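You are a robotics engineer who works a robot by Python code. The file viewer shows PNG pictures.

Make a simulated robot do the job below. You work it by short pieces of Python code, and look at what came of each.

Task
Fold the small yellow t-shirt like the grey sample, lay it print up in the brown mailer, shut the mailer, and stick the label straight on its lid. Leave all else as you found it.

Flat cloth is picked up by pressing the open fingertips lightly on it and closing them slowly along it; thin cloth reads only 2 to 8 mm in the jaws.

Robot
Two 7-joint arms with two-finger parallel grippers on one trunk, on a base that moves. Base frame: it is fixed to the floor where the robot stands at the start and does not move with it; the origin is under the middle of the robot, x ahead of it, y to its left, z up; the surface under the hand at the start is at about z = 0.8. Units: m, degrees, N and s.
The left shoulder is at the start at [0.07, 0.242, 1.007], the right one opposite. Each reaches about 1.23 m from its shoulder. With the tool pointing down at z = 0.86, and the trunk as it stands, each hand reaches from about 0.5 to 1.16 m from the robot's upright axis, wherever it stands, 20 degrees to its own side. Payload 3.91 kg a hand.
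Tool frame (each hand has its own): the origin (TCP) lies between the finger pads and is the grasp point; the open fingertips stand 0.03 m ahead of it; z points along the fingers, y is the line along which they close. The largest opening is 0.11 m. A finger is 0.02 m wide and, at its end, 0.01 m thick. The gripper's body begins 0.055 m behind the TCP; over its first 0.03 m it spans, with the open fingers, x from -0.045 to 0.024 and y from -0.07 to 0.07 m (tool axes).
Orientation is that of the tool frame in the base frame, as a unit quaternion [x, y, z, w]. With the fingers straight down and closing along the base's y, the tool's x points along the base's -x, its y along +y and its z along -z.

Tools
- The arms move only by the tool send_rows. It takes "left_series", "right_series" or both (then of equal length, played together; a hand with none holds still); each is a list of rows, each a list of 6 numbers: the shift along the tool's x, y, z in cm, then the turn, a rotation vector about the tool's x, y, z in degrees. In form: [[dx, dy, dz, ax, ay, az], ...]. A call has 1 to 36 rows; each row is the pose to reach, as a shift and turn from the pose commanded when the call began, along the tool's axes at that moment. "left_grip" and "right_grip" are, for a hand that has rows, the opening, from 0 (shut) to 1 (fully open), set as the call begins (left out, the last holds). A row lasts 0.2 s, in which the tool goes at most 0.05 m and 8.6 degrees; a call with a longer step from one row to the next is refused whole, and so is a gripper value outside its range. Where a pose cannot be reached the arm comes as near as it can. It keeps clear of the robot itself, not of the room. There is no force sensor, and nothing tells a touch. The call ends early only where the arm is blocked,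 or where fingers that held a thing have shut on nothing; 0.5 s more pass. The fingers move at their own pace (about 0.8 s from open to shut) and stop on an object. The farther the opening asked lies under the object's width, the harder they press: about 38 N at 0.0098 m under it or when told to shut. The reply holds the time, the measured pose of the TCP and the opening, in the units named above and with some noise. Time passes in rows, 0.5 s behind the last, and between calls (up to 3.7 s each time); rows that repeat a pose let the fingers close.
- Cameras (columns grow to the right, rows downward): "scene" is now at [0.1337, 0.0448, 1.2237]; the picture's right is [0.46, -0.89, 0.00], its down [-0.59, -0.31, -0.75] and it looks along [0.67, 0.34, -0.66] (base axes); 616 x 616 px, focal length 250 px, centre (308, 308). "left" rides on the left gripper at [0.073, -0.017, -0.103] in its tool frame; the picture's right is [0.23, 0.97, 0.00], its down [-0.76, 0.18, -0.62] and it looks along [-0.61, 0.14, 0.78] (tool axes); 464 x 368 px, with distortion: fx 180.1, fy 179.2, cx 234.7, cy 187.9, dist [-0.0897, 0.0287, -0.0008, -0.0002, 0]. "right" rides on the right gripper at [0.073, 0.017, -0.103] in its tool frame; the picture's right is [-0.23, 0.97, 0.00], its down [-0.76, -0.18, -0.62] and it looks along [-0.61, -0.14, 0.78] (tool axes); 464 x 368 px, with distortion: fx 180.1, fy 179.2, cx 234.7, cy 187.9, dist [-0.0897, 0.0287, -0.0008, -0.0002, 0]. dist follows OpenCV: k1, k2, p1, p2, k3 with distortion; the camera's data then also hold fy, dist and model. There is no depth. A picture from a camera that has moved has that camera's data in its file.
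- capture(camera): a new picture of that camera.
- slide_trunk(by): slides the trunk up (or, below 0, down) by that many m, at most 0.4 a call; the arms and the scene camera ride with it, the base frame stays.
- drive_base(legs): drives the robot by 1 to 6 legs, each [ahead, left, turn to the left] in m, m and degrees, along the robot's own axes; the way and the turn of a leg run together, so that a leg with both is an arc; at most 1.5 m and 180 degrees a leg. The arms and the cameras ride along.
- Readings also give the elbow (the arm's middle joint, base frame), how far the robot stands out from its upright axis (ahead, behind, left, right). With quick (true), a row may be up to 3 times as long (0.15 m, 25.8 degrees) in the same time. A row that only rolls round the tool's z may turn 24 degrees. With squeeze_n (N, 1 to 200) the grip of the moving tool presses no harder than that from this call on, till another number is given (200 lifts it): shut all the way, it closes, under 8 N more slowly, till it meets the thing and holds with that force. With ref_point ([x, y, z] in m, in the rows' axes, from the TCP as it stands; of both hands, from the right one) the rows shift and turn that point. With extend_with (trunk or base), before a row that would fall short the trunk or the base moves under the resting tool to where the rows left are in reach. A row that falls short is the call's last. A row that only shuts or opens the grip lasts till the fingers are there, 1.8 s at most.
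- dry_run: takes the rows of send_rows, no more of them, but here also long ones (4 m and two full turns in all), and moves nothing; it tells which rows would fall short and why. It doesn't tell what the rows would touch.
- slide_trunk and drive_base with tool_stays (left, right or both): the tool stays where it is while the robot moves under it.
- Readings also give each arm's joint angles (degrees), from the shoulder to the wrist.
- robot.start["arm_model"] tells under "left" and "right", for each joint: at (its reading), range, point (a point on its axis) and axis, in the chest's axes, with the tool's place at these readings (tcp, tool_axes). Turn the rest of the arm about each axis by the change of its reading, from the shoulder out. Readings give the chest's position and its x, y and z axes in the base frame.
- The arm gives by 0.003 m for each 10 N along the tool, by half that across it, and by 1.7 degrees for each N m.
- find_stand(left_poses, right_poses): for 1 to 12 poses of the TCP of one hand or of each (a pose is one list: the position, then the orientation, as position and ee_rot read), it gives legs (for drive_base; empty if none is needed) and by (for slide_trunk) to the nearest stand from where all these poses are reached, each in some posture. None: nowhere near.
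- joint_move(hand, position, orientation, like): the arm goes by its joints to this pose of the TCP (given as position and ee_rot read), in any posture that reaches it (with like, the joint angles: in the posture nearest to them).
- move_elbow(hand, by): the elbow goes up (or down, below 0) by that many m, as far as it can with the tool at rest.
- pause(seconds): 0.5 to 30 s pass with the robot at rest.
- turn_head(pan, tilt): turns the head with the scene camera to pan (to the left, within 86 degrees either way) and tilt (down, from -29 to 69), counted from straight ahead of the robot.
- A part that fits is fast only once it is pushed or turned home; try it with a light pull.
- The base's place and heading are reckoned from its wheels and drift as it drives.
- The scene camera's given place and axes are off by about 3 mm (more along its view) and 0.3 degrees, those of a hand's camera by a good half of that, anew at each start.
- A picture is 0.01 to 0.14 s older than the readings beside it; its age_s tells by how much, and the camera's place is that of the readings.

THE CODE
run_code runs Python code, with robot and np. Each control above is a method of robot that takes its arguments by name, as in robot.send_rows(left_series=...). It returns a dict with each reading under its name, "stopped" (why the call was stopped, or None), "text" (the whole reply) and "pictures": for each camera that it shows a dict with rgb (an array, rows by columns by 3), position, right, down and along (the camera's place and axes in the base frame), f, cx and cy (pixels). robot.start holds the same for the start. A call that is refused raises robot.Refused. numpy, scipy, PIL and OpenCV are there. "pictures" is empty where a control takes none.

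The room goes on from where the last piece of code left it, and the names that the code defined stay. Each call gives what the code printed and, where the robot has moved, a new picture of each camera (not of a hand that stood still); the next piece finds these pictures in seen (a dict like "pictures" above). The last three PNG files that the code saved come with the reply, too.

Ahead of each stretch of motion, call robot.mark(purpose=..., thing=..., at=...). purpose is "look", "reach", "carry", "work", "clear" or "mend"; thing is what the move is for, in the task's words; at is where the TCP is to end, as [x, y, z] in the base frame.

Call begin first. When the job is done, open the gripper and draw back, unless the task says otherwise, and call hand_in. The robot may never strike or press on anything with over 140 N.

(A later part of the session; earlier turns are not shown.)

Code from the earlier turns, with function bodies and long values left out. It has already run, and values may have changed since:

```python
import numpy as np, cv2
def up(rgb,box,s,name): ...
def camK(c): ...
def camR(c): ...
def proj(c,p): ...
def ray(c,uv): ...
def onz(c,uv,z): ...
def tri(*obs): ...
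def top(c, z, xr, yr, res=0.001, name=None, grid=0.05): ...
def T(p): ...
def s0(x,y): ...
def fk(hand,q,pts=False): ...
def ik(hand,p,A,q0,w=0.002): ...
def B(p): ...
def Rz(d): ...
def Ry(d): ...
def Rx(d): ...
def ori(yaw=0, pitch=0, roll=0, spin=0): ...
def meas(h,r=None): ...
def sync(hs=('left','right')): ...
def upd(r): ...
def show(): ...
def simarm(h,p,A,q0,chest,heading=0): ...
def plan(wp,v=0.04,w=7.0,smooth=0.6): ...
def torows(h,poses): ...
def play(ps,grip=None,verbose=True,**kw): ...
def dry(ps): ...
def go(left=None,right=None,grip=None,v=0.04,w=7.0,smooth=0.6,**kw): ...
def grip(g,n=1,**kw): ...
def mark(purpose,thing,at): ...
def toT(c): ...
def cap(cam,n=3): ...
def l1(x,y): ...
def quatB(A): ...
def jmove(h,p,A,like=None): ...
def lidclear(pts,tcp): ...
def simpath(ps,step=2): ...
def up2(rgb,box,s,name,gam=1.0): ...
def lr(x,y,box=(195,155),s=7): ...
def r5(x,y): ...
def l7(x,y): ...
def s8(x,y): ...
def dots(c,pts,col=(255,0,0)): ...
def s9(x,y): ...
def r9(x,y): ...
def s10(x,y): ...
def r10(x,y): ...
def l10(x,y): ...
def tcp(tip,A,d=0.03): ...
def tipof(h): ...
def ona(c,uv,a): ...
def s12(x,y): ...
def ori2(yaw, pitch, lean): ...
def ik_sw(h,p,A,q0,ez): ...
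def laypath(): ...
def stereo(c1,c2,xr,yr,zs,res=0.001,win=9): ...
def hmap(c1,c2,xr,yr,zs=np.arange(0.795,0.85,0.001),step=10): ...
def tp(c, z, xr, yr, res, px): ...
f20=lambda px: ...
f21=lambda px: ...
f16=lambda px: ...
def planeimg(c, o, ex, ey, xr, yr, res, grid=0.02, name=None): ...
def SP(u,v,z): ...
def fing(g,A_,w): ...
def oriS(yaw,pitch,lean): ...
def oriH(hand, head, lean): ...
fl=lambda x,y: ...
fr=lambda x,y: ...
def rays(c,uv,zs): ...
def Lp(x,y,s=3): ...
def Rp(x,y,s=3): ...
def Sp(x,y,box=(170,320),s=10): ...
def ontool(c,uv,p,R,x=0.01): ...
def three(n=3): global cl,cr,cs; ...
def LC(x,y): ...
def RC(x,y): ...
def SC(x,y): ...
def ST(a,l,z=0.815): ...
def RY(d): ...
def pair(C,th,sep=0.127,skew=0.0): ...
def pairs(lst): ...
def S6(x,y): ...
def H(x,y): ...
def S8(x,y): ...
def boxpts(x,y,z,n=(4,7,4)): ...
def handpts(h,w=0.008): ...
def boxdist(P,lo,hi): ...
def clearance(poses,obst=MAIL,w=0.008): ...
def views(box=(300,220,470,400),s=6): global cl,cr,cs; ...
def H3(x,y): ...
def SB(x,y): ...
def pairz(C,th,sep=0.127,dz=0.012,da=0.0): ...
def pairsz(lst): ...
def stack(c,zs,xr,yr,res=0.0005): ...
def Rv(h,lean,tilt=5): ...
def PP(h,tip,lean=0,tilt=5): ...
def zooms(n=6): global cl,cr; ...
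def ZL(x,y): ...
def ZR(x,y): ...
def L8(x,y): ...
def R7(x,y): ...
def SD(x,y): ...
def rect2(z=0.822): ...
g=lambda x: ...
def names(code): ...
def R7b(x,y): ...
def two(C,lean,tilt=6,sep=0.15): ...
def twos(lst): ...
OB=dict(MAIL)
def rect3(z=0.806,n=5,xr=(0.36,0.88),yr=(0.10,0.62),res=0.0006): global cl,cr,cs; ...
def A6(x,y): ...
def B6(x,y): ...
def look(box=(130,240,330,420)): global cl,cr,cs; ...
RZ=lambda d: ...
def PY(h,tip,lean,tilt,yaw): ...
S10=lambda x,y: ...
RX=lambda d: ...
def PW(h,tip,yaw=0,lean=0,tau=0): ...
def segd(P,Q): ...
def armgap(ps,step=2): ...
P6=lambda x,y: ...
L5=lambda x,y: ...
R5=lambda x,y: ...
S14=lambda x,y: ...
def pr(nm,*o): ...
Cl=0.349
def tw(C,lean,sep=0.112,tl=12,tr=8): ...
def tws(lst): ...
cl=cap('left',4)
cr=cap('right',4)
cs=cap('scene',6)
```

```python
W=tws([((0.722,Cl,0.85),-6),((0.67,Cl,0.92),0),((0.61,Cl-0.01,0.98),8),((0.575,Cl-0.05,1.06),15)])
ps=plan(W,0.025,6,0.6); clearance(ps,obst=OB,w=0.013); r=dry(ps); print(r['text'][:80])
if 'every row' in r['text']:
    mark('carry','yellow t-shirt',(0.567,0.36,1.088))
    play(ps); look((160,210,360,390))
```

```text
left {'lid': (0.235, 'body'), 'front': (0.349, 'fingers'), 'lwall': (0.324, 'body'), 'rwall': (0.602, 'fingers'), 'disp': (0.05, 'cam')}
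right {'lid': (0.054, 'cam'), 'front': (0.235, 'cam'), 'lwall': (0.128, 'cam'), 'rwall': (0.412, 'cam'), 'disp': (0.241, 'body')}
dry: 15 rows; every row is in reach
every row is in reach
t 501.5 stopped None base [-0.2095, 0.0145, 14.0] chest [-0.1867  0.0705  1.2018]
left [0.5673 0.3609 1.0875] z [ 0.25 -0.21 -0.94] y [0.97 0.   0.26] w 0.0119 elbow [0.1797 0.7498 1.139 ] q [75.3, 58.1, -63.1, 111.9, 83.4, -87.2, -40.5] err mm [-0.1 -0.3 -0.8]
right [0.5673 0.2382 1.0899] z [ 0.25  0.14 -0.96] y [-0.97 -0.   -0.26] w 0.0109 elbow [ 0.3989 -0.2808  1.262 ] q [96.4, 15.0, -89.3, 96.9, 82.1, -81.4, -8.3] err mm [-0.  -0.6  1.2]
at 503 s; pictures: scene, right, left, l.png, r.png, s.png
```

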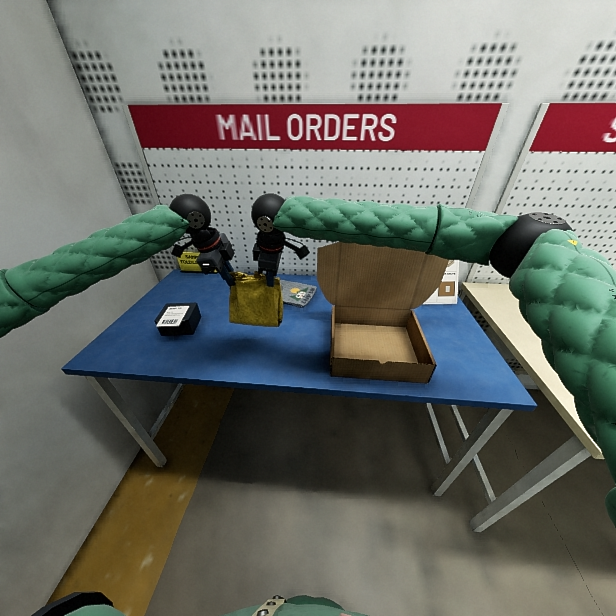

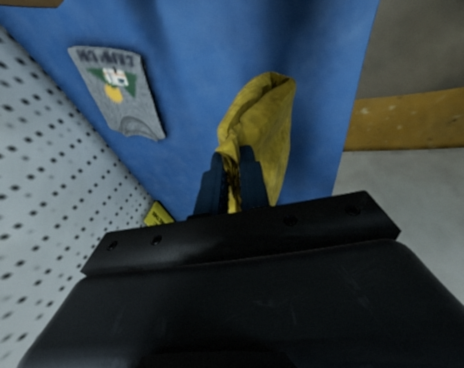

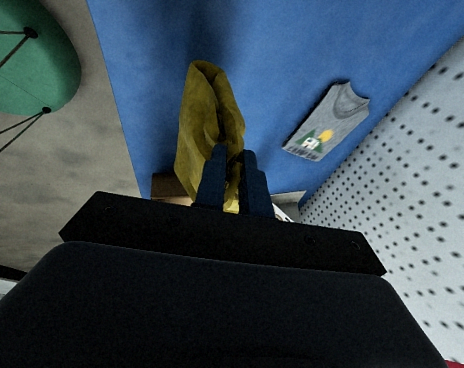

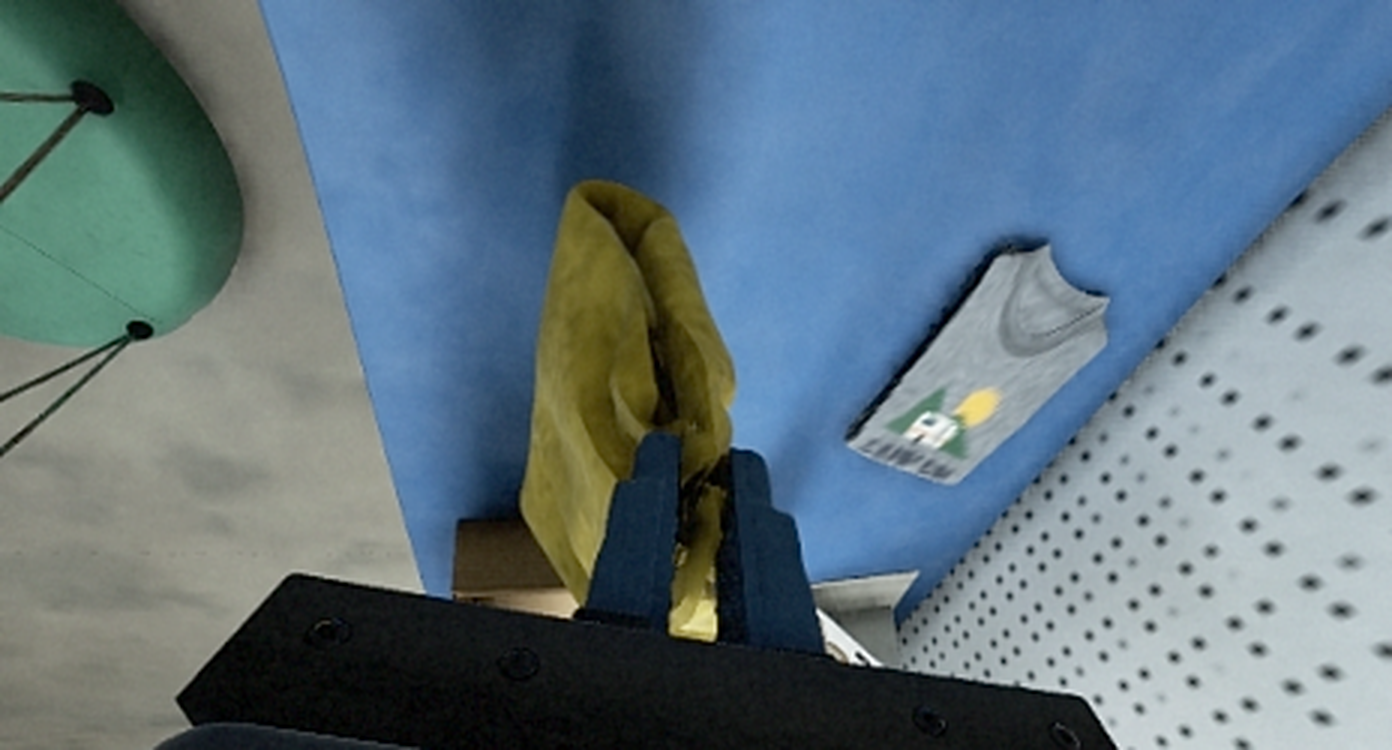

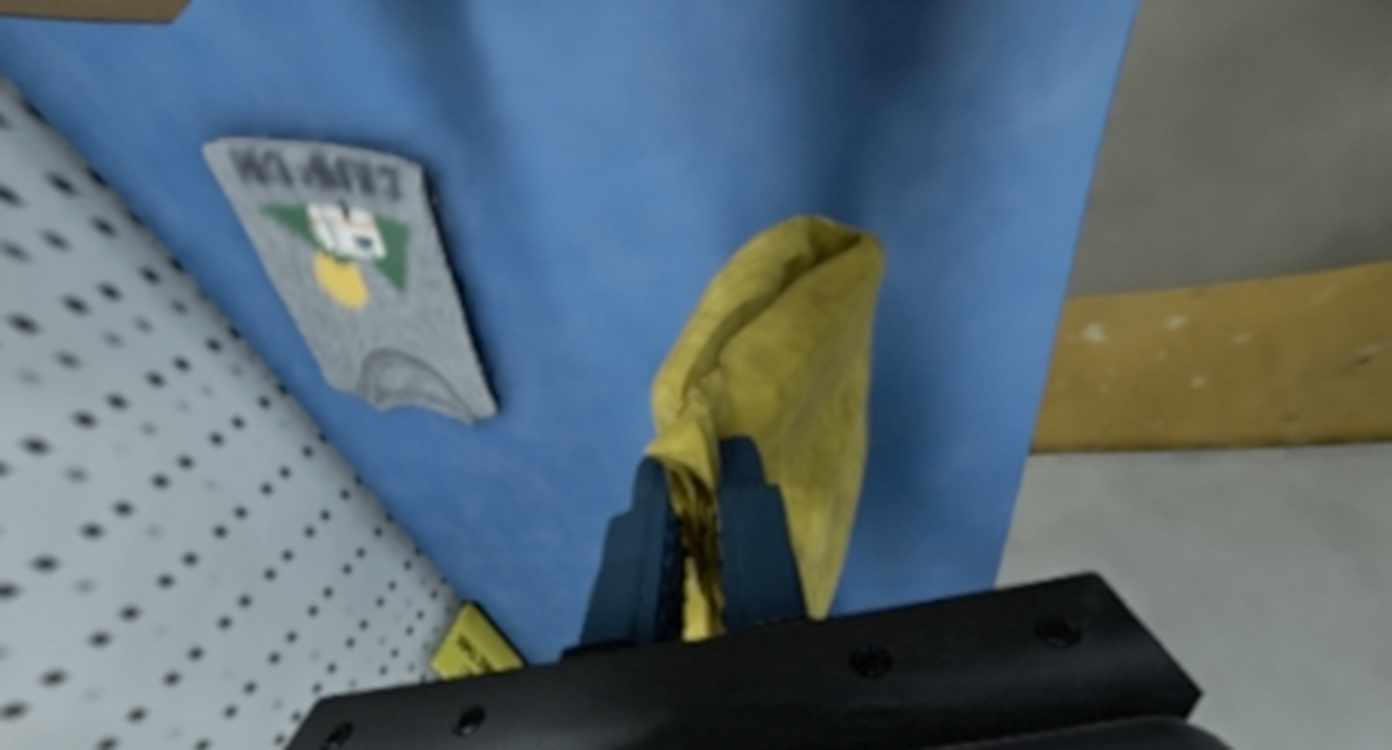

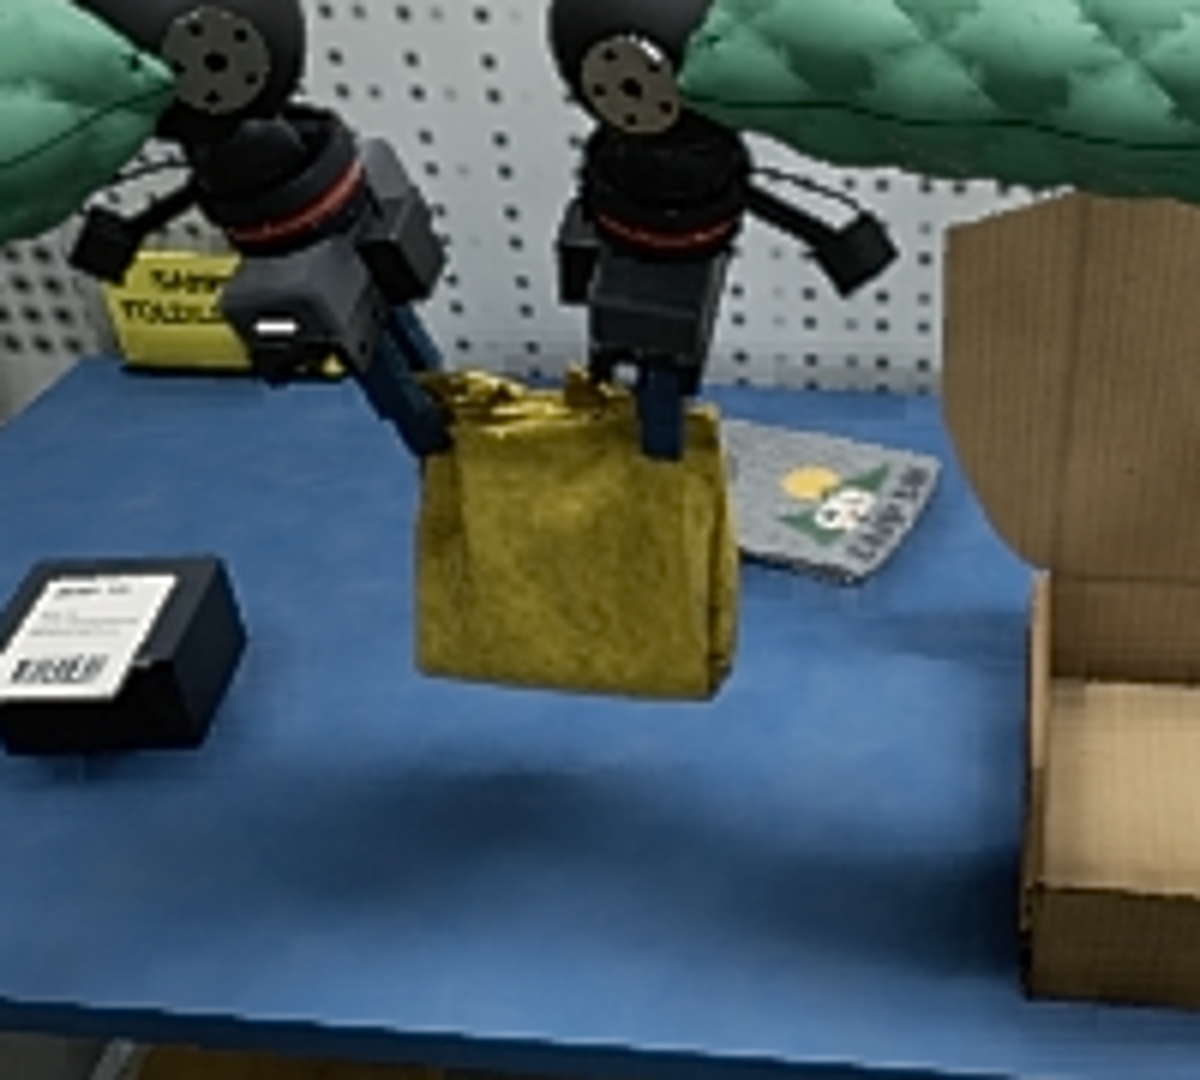

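```python
S6=lambda x,y:Sp(x,y,(160,210),6)
pr('bl',(cl,H3(582,183)),(cs,S6(420,668))); pr('br',(cr,H3(872,236)),(cs,S6(712,696))); pr('br far',(cr,H3(810,215)),(cs,S6(732,665)))
Cb=-0.093
W=tws([((0.57,0.2,1.085),20),((0.575,0.02,1.085),27),((0.61,Cb,1.07),35),((0.685,Cb,0.985),40)])
ps=plan(W,0.03,6,0.7); clearance(ps,obst=OB,w=0.013); simpath(ps); armgap(ps); r=dry(ps); print(r['text'][:200])
```

```text
bl [0.548 0.382 0.932] [0.0032 0.0032]
br [0.531 0.221 0.942] [0.0017 0.0017]
br far [0.553 0.212 0.944] [0.0007 0.0007]
left {'lid': (0.024, 'fingers'), 'front': (0.159, 'body'), 'lwall': (0.109, 'fingers'), 'rwall': (0.205, 'fingers'), 'disp': (0.272, 'fingers')}
right {'lid': (0.024, 'fingers'), 'front': (0.159, 'body'), 'lwall': (0.189, 'fingers'), 'rwall': (0.113, 'fingers'), 'disp': (0.366, 'fingers')}
left q [ 75.  22. -78.  98.  43. -75. -18.] elbow [0.38 0.48 1.09] lid clear -0.001 ik err 0.0 lmax 0.75
right q [ 89.  51. -94. 108.  55. -59. -26.] elbow [ 0.24 -0.58  1.19] lid clear -0.001 ik err 0.0 lmax 0.21
gap [0.122, 0.122, 0.122, 0.122, 0.122, 0.122, 0.122, 0.122, 0.122, 0.122, 0.122]
{'left': array([ 75.,  22., -78.,  98.,  43., -75., -18.]), 'right': array([ 89.,  51., -94., 108.,  55., -59., -26.])}
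dry: 20 rows; every row is in reach
every row is in reach
at 503 s; pictures: scene
```

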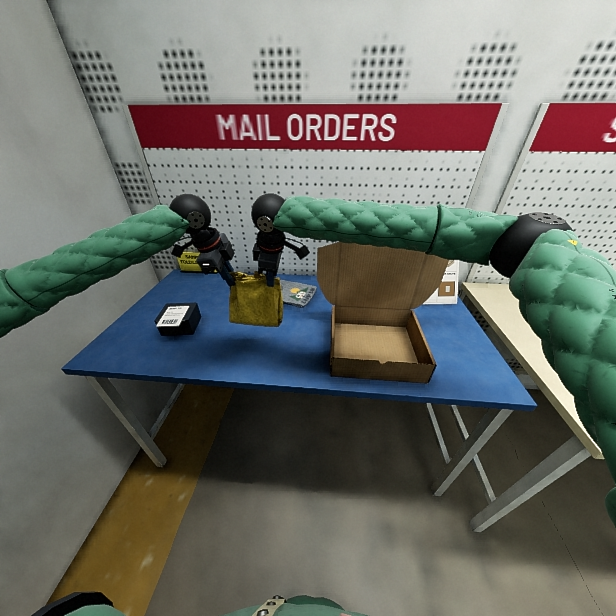

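```python
Cb=-0.094
W=tws([((0.57,0.2,1.075),20),((0.575,0.02,1.07),27),((0.61,Cb,1.05),35),((0.682,Cb,0.965),40)])
ps=plan(W,0.028,6,0.7); clearance(ps,obst=OB,w=0.013); r=dry(ps); print(r['text'][:80])
if 'every row' in r['text']:
    mark('carry','yellow t-shirt',(0.663,-0.032,0.988))
    play(ps); look((300,250,470,400))
```

```text
left {'lid': (0.027, 'fingers'), 'front': (0.143, 'body'), 'lwall': (0.095, 'fingers'), 'rwall': (0.197, 'body'), 'disp': (0.271, 'fingers')}
right {'lid': (0.027, 'fingers'), 'front': (0.143, 'body'), 'lwall': (0.177, 'fingers'), 'rwall': (0.098, 'fingers'), 'disp': (0.365, 'fingers')}
dry: 21 rows; every row is in reach
every row is in reach
t 508.3 stopped None base [-0.2095, 0.0146, 14.0] chest [-0.1861  0.0641  1.2019]
left [ 0.6628 -0.032   0.987 ] z [ 0.63 -0.21 -0.75] y [ 0.77 -0.    0.64] w 0.0116 elbow [0.371  0.4795 1.08  ] q [75.4, 22.3, -78.8, 99.7, 42.1, -74.9, -16.7] err mm [-0.3 -0.2 -0.5]
right [ 0.6632 -0.1543  0.9885] z [ 0.63  0.14 -0.76] y [-0.77 -0.   -0.64] w 0.0106 elbow [ 0.2329 -0.5786  1.189 ] q [88.3, 51.9, -94.6, 109.4, 53.5, -58.1, -24.1] err mm [ 0.3 -0.1  0.7]
at 509 s; pictures: scene, right, left, l.png, r.png, s.png
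```

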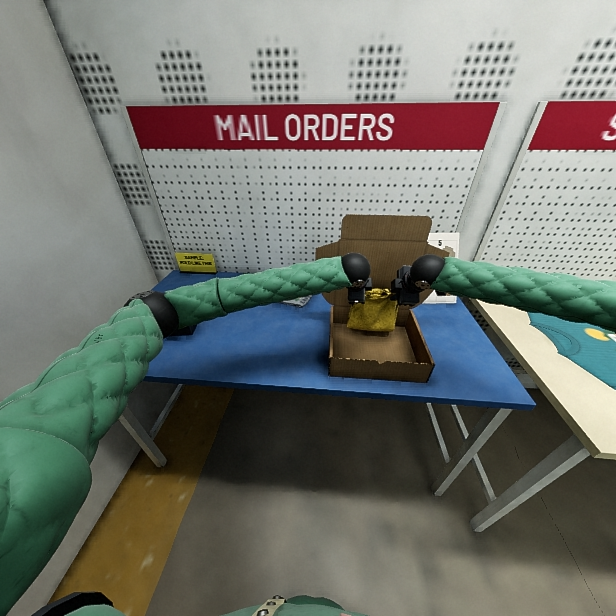

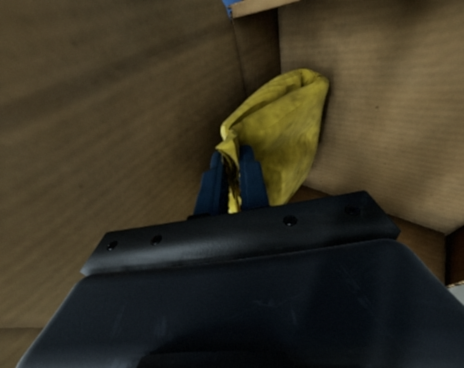

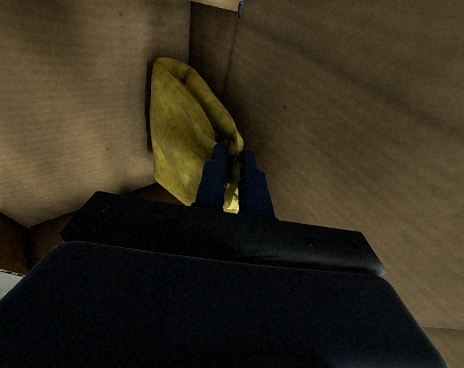

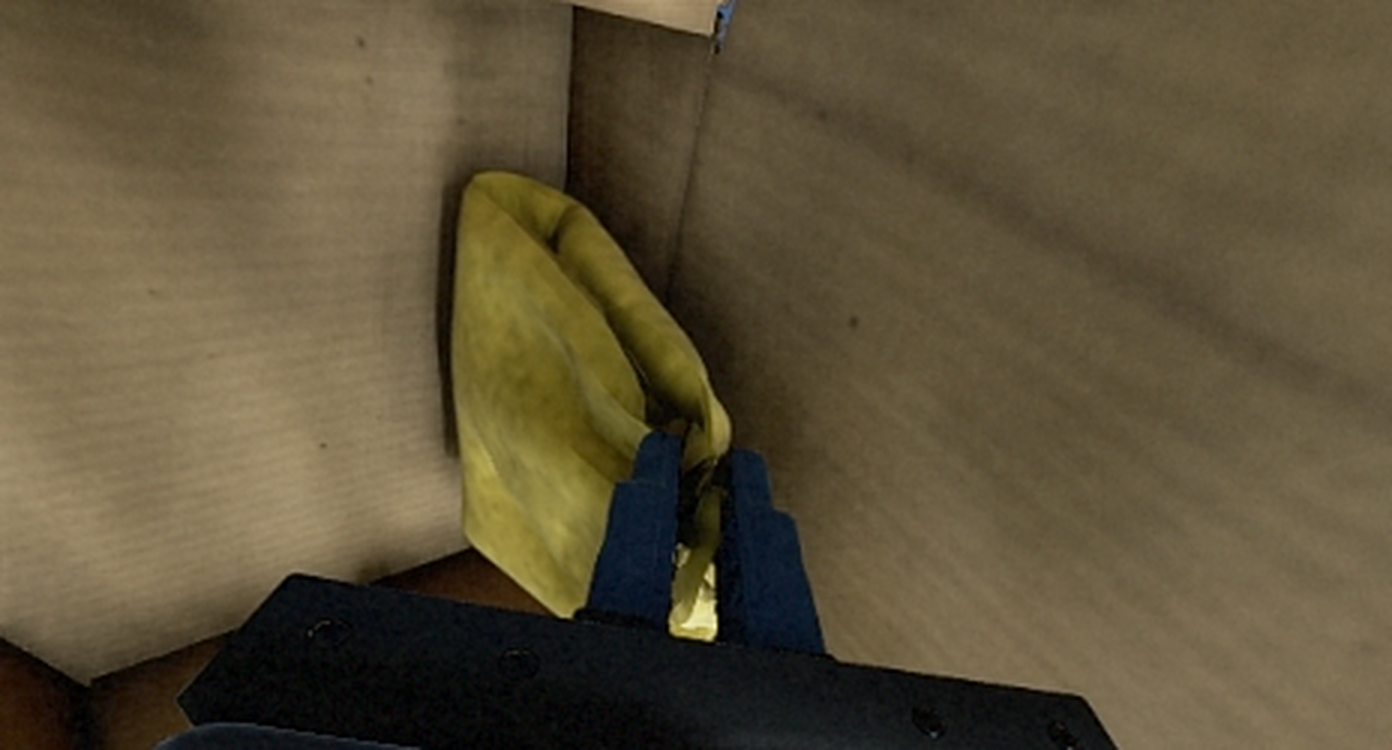

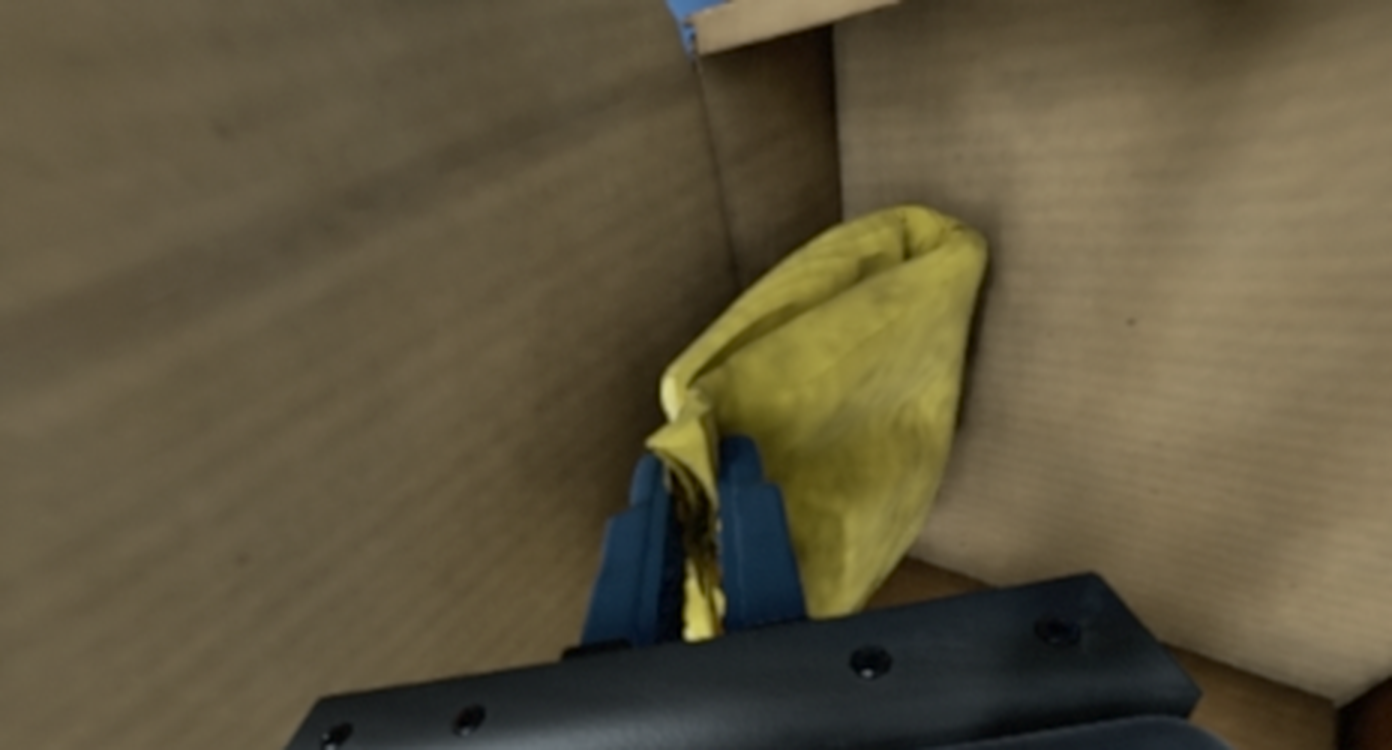

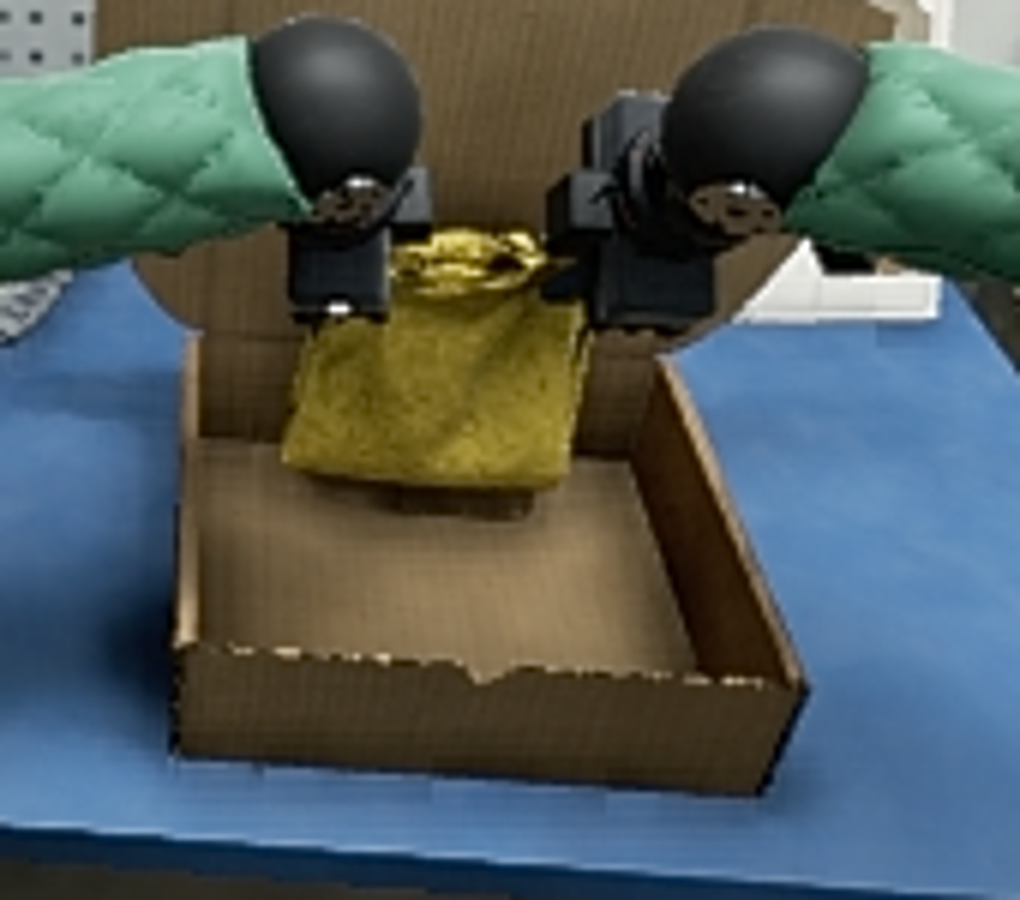

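```python
S6=lambda x,y:Sp(x,y,(300,250),6)
pr('bl',(cl,H3(470,180)),(cs,S6(283,460))); pr('br',(cr,H3(985,240)),(cs,S6(565,485))); pr('br2',(cr,H3(985,240)),(cl,H3(465,538))); pr('bl2',(cl,H3(470,180)),(cr,H3(862,608)))
```

```text
bl [ 0.665 -0.006  0.843] [0.0006 0.0006]
br [ 0.649 -0.171  0.849] [0.0011 0.0011]
br2 [ 0.647 -0.172  0.846] [0.0017 0.0017]
bl2 [0.666 0.003 0.88 ] [0.0135 0.0135]
at 509 s; pictures: none, as the robot has not moved
```

```python
W=tws([((0.693,Cb,0.945),42),((0.690,Cb,0.932),42),((0.662,Cb,0.918),38),((0.62,Cb,0.89),30),((0.588,Cb,0.862),23),((0.575,Cb,0.846),19)])
ps=plan(W,0.012,5,0.5); clearance(ps,obst=OB,w=0.013); r=dry(ps); print(r['text'][:80])
if 'every row' in r['text']:
    mark('carry','yellow t-shirt',(0.565,-0.032,0.874))
    play(ps); look((300,250,470,400))
```

```text
left {'lid': (0.018, 'fingers'), 'front': (0.018, 'body'), 'lwall': (0.037, 'body2'), 'rwall': (0.169, 'body'), 'disp': (0.484, 'cam')}
right {'lid': (0.018, 'fingers'), 'front': (0.019, 'body'), 'lwall': (0.159, 'body'), 'rwall': (0.045, 'cam'), 'disp': (0.684, 'body')}
dry: 16 rows; every row is in reach
every row is in reach
t 512.3 stopped None base [-0.2095, 0.0146, 14.1] chest [-0.1869  0.0639  1.2014]
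left [ 0.5648 -0.0324  0.8734] z [ 0.32 -0.2  -0.93] y [ 0.95 -0.    0.32] w 0.0116 elbow [0.3489 0.486  1.017 ] q [68.1, 23.0, -79.4, 103.0, 54.7, -79.8, -14.5] err mm [-0.6 -0.6 -0.3]
right [ 0.5654 -0.155   0.8743] z [ 0.32  0.14 -0.94] y [-0.95  0.   -0.32] w 0.0106 elbow [ 0.2204 -0.5878  1.159 ] q [83.9, 53.3, -98.3, 112.7, 67.2, -63.0, -26.3] err mm [ 0.1 -0.8  0.2]
at 512 s; pictures: scene, right, left, l.png, r.png, s.png
```

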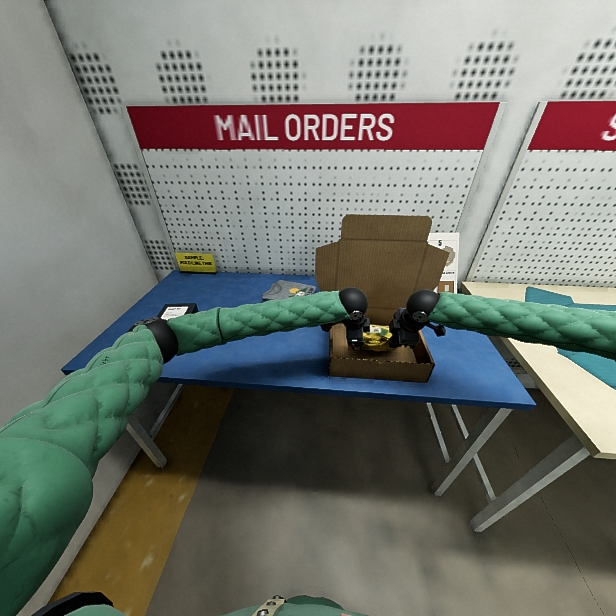

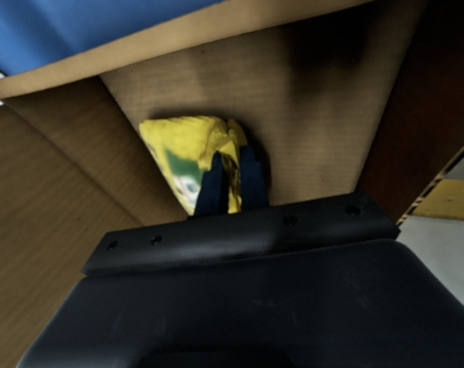

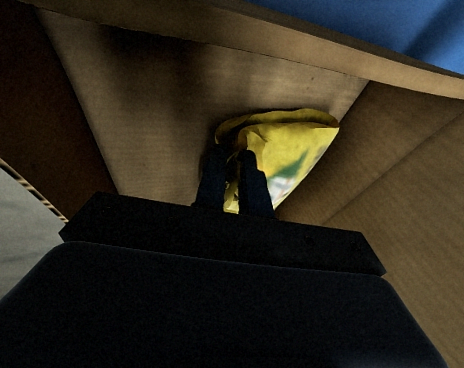

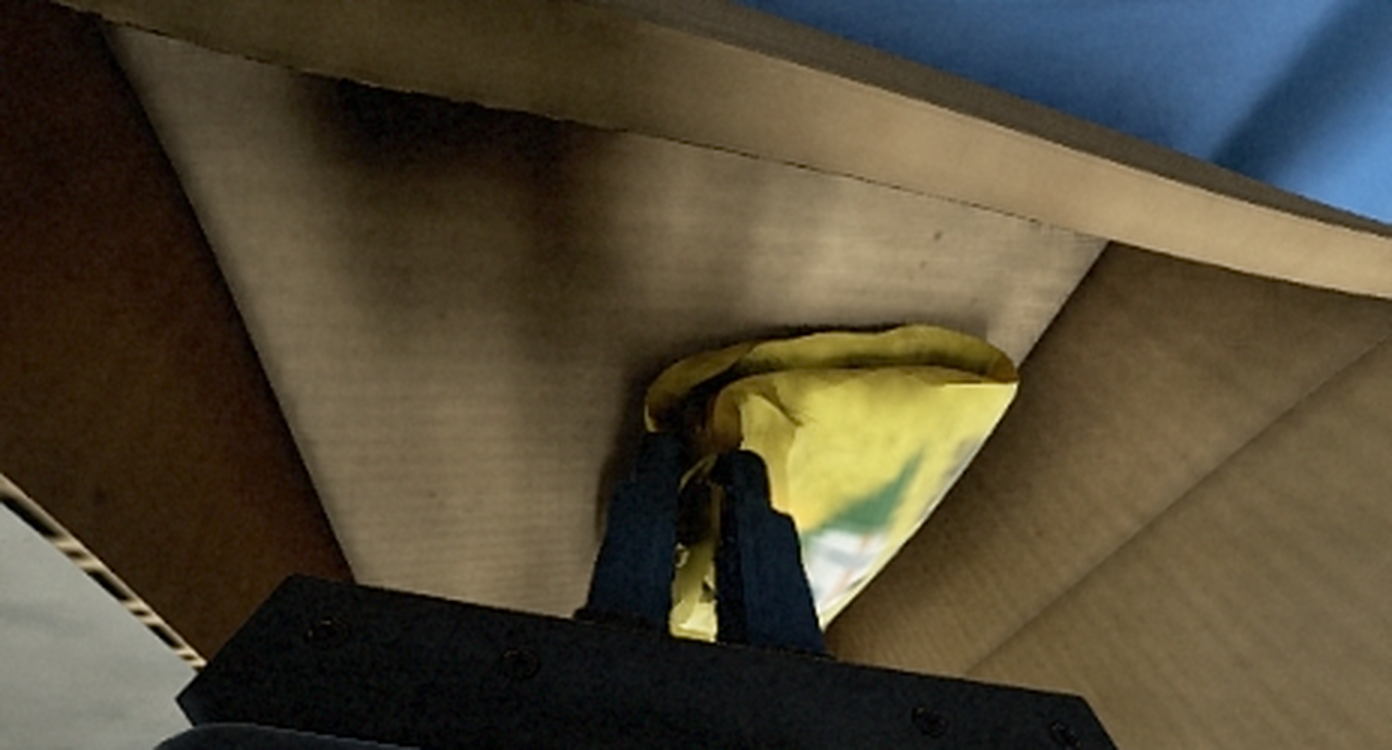

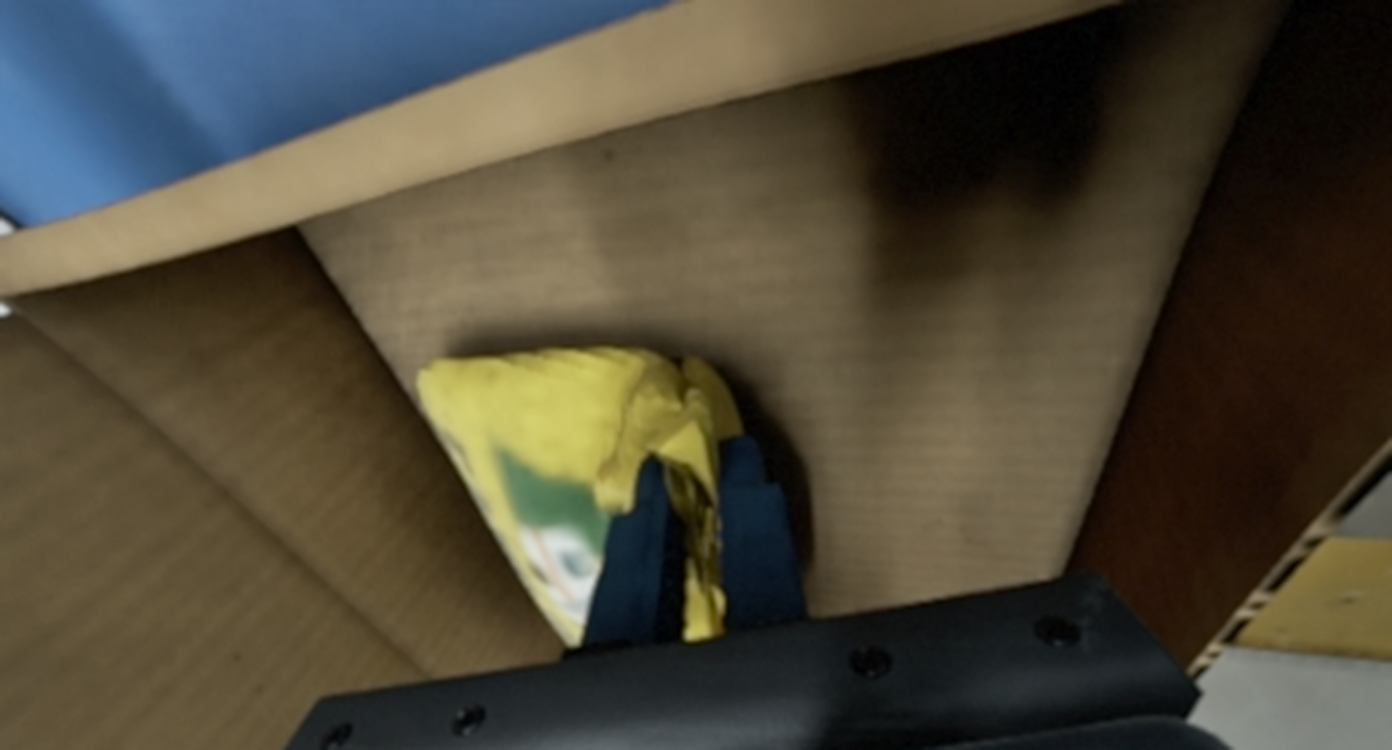

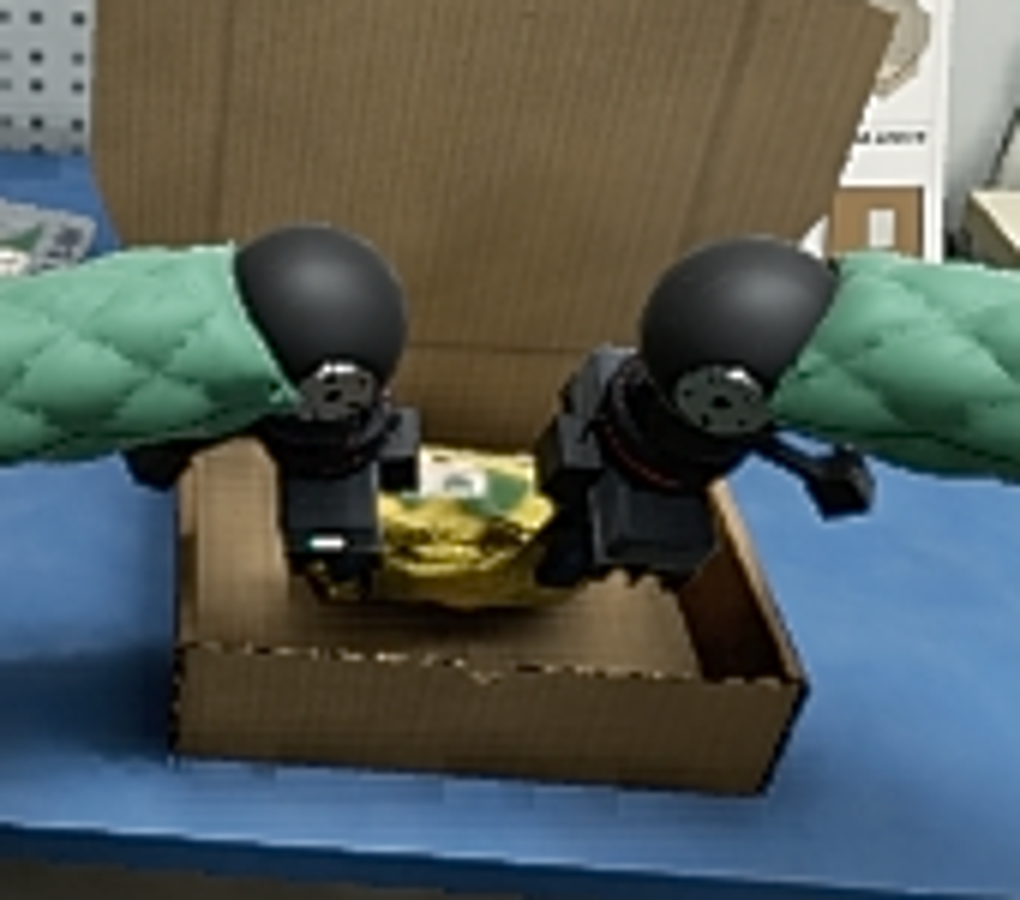

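```python
for z in (0.82,0.83): print(np.round(onz(cl,H3(1018,378),z),3),np.round(onz(cr,H3(418,380),z),3),np.round(onz(cr,H3(620,347),z),3),np.round(onz(cl,H3(900,327),z-0.012),3))
print(np.round(onz(cs,S6(480,450),0.83),3), np.round(onz(cs,S6(470,607),0.81),3))
top(cl,0.825,(0.45,0.74),(-0.25,0.06),0.0004,'l.png',0.05); top(cr,0.825,(0.45,0.74),(-0.25,0.06),0.0004,'r.png',0.05); None
```

```text
[ 0.699 -0.018  0.82 ] [ 0.69  -0.175  0.82 ] [ 0.603 -0.179  0.82 ] [ 0.647 -0.009  0.808]
[ 0.685 -0.012  0.83 ] [ 0.678 -0.18   0.83 ] [ 0.597 -0.183  0.83 ] [ 0.638 -0.004  0.818]
[ 0.701 -0.132  0.83 ] [ 0.583 -0.113  0.81 ]
at 512 s; pictures: l.png, r.png
```

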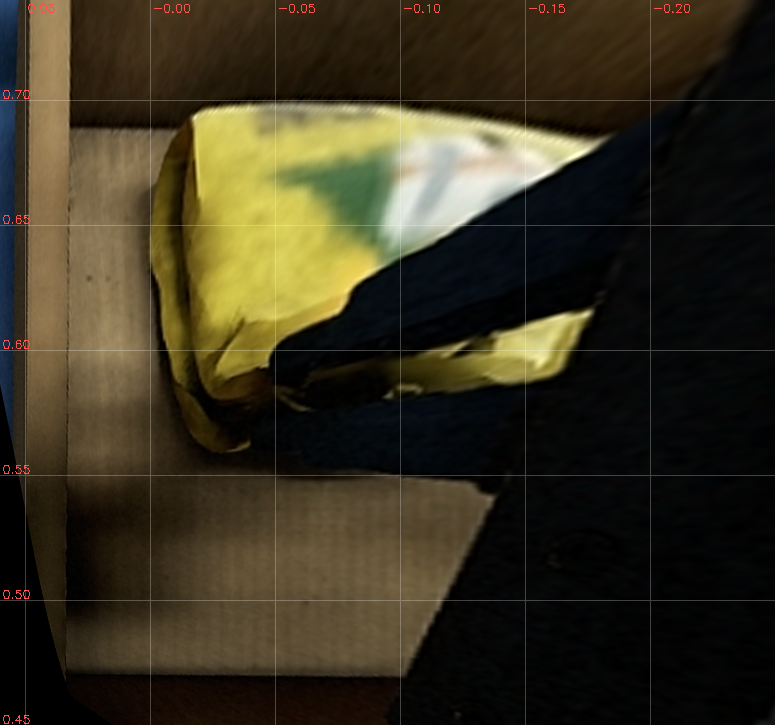

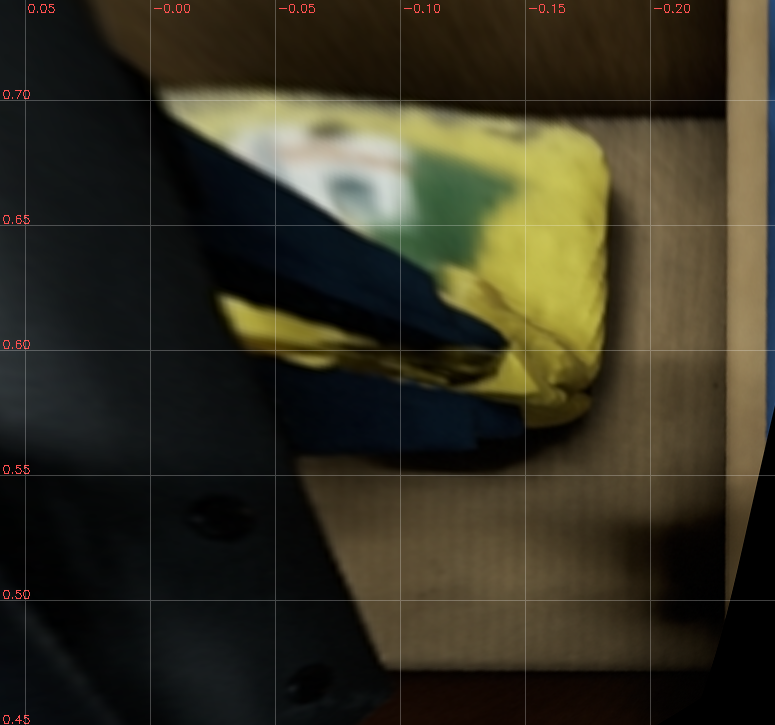

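```python
ps=plan(tws([((0.557,Cb,0.843),13)]),0.007,4,0.4); clearance(ps,obst=OB,w=0.013)
mark('carry','yellow t-shirt',(0.55,-0.032,0.872))
play(ps,verbose=False)
mark('clear','yellow t-shirt',(0.51,-0.028,0.97))
play(plan(tws([((0.552,Cb,0.844),12)]),0.0012,4,0),grip={'left':0.33,'right':0.33},verbose=False)
ps=plan(tws([((0.532,Cb,0.868),12),((0.515,Cb,0.90),12,0.114),((0.52,Cb,0.94),12,0.12)]),0.014,4,0.4); clearance(ps,obst=OB,w=0.036)
play(ps); look((300,250,470,400))
```

```text
left {'lid': (0.107, 'body'), 'front': (0.015, 'body'), 'lwall': (0.038, 'body'), 'rwall': (0.169, 'body'), 'disp': (0.485, 'cam')}
right {'lid': (0.108, 'body'), 'front': (0.017, 'body'), 'lwall': (0.159, 'body'), 'rwall': (0.046, 'cam'), 'disp': (0.685, 'body')}
left {'lid': (0.122, 'body'), 'front': (0.022, 'body'), 'lwall': (0.043, 'body'), 'rwall': (0.172, 'body'), 'disp': (0.486, 'cam')}
right {'lid': (0.122, 'body'), 'front': (0.023, 'fingers'), 'lwall': (0.161, 'body'), 'rwall': (0.053, 'body'), 'disp': (0.685, 'body')}
t 516.8 stopped None base [-0.2095, 0.0146, 14.1] chest [-0.1871  0.0638  1.201 ]
left [ 0.5136 -0.0279  0.9682] z [ 0.2  -0.21 -0.96] y [ 0.98 -0.    0.21] w 0.0366 elbow [0.3603 0.4945 1.058 ] q [72.5, 23.8, -74.9, 109.3, 66.7, -88.3, -10.4] err mm [-0.3 -0.1 -0.5]
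right [ 0.5138 -0.1585  0.9694] z [ 0.21  0.14 -0.97] y [-0.98  0.   -0.21] w 0.0363 elbow [ 0.2002 -0.6065  1.206 ] q [91.5, 56.4, -96.6, 118.9, 80.3, -72.1, -26.9] err mm [-0.  -0.3  0.3]
at 517 s; pictures: scene, right, left, l.png, r.png, s.png
```

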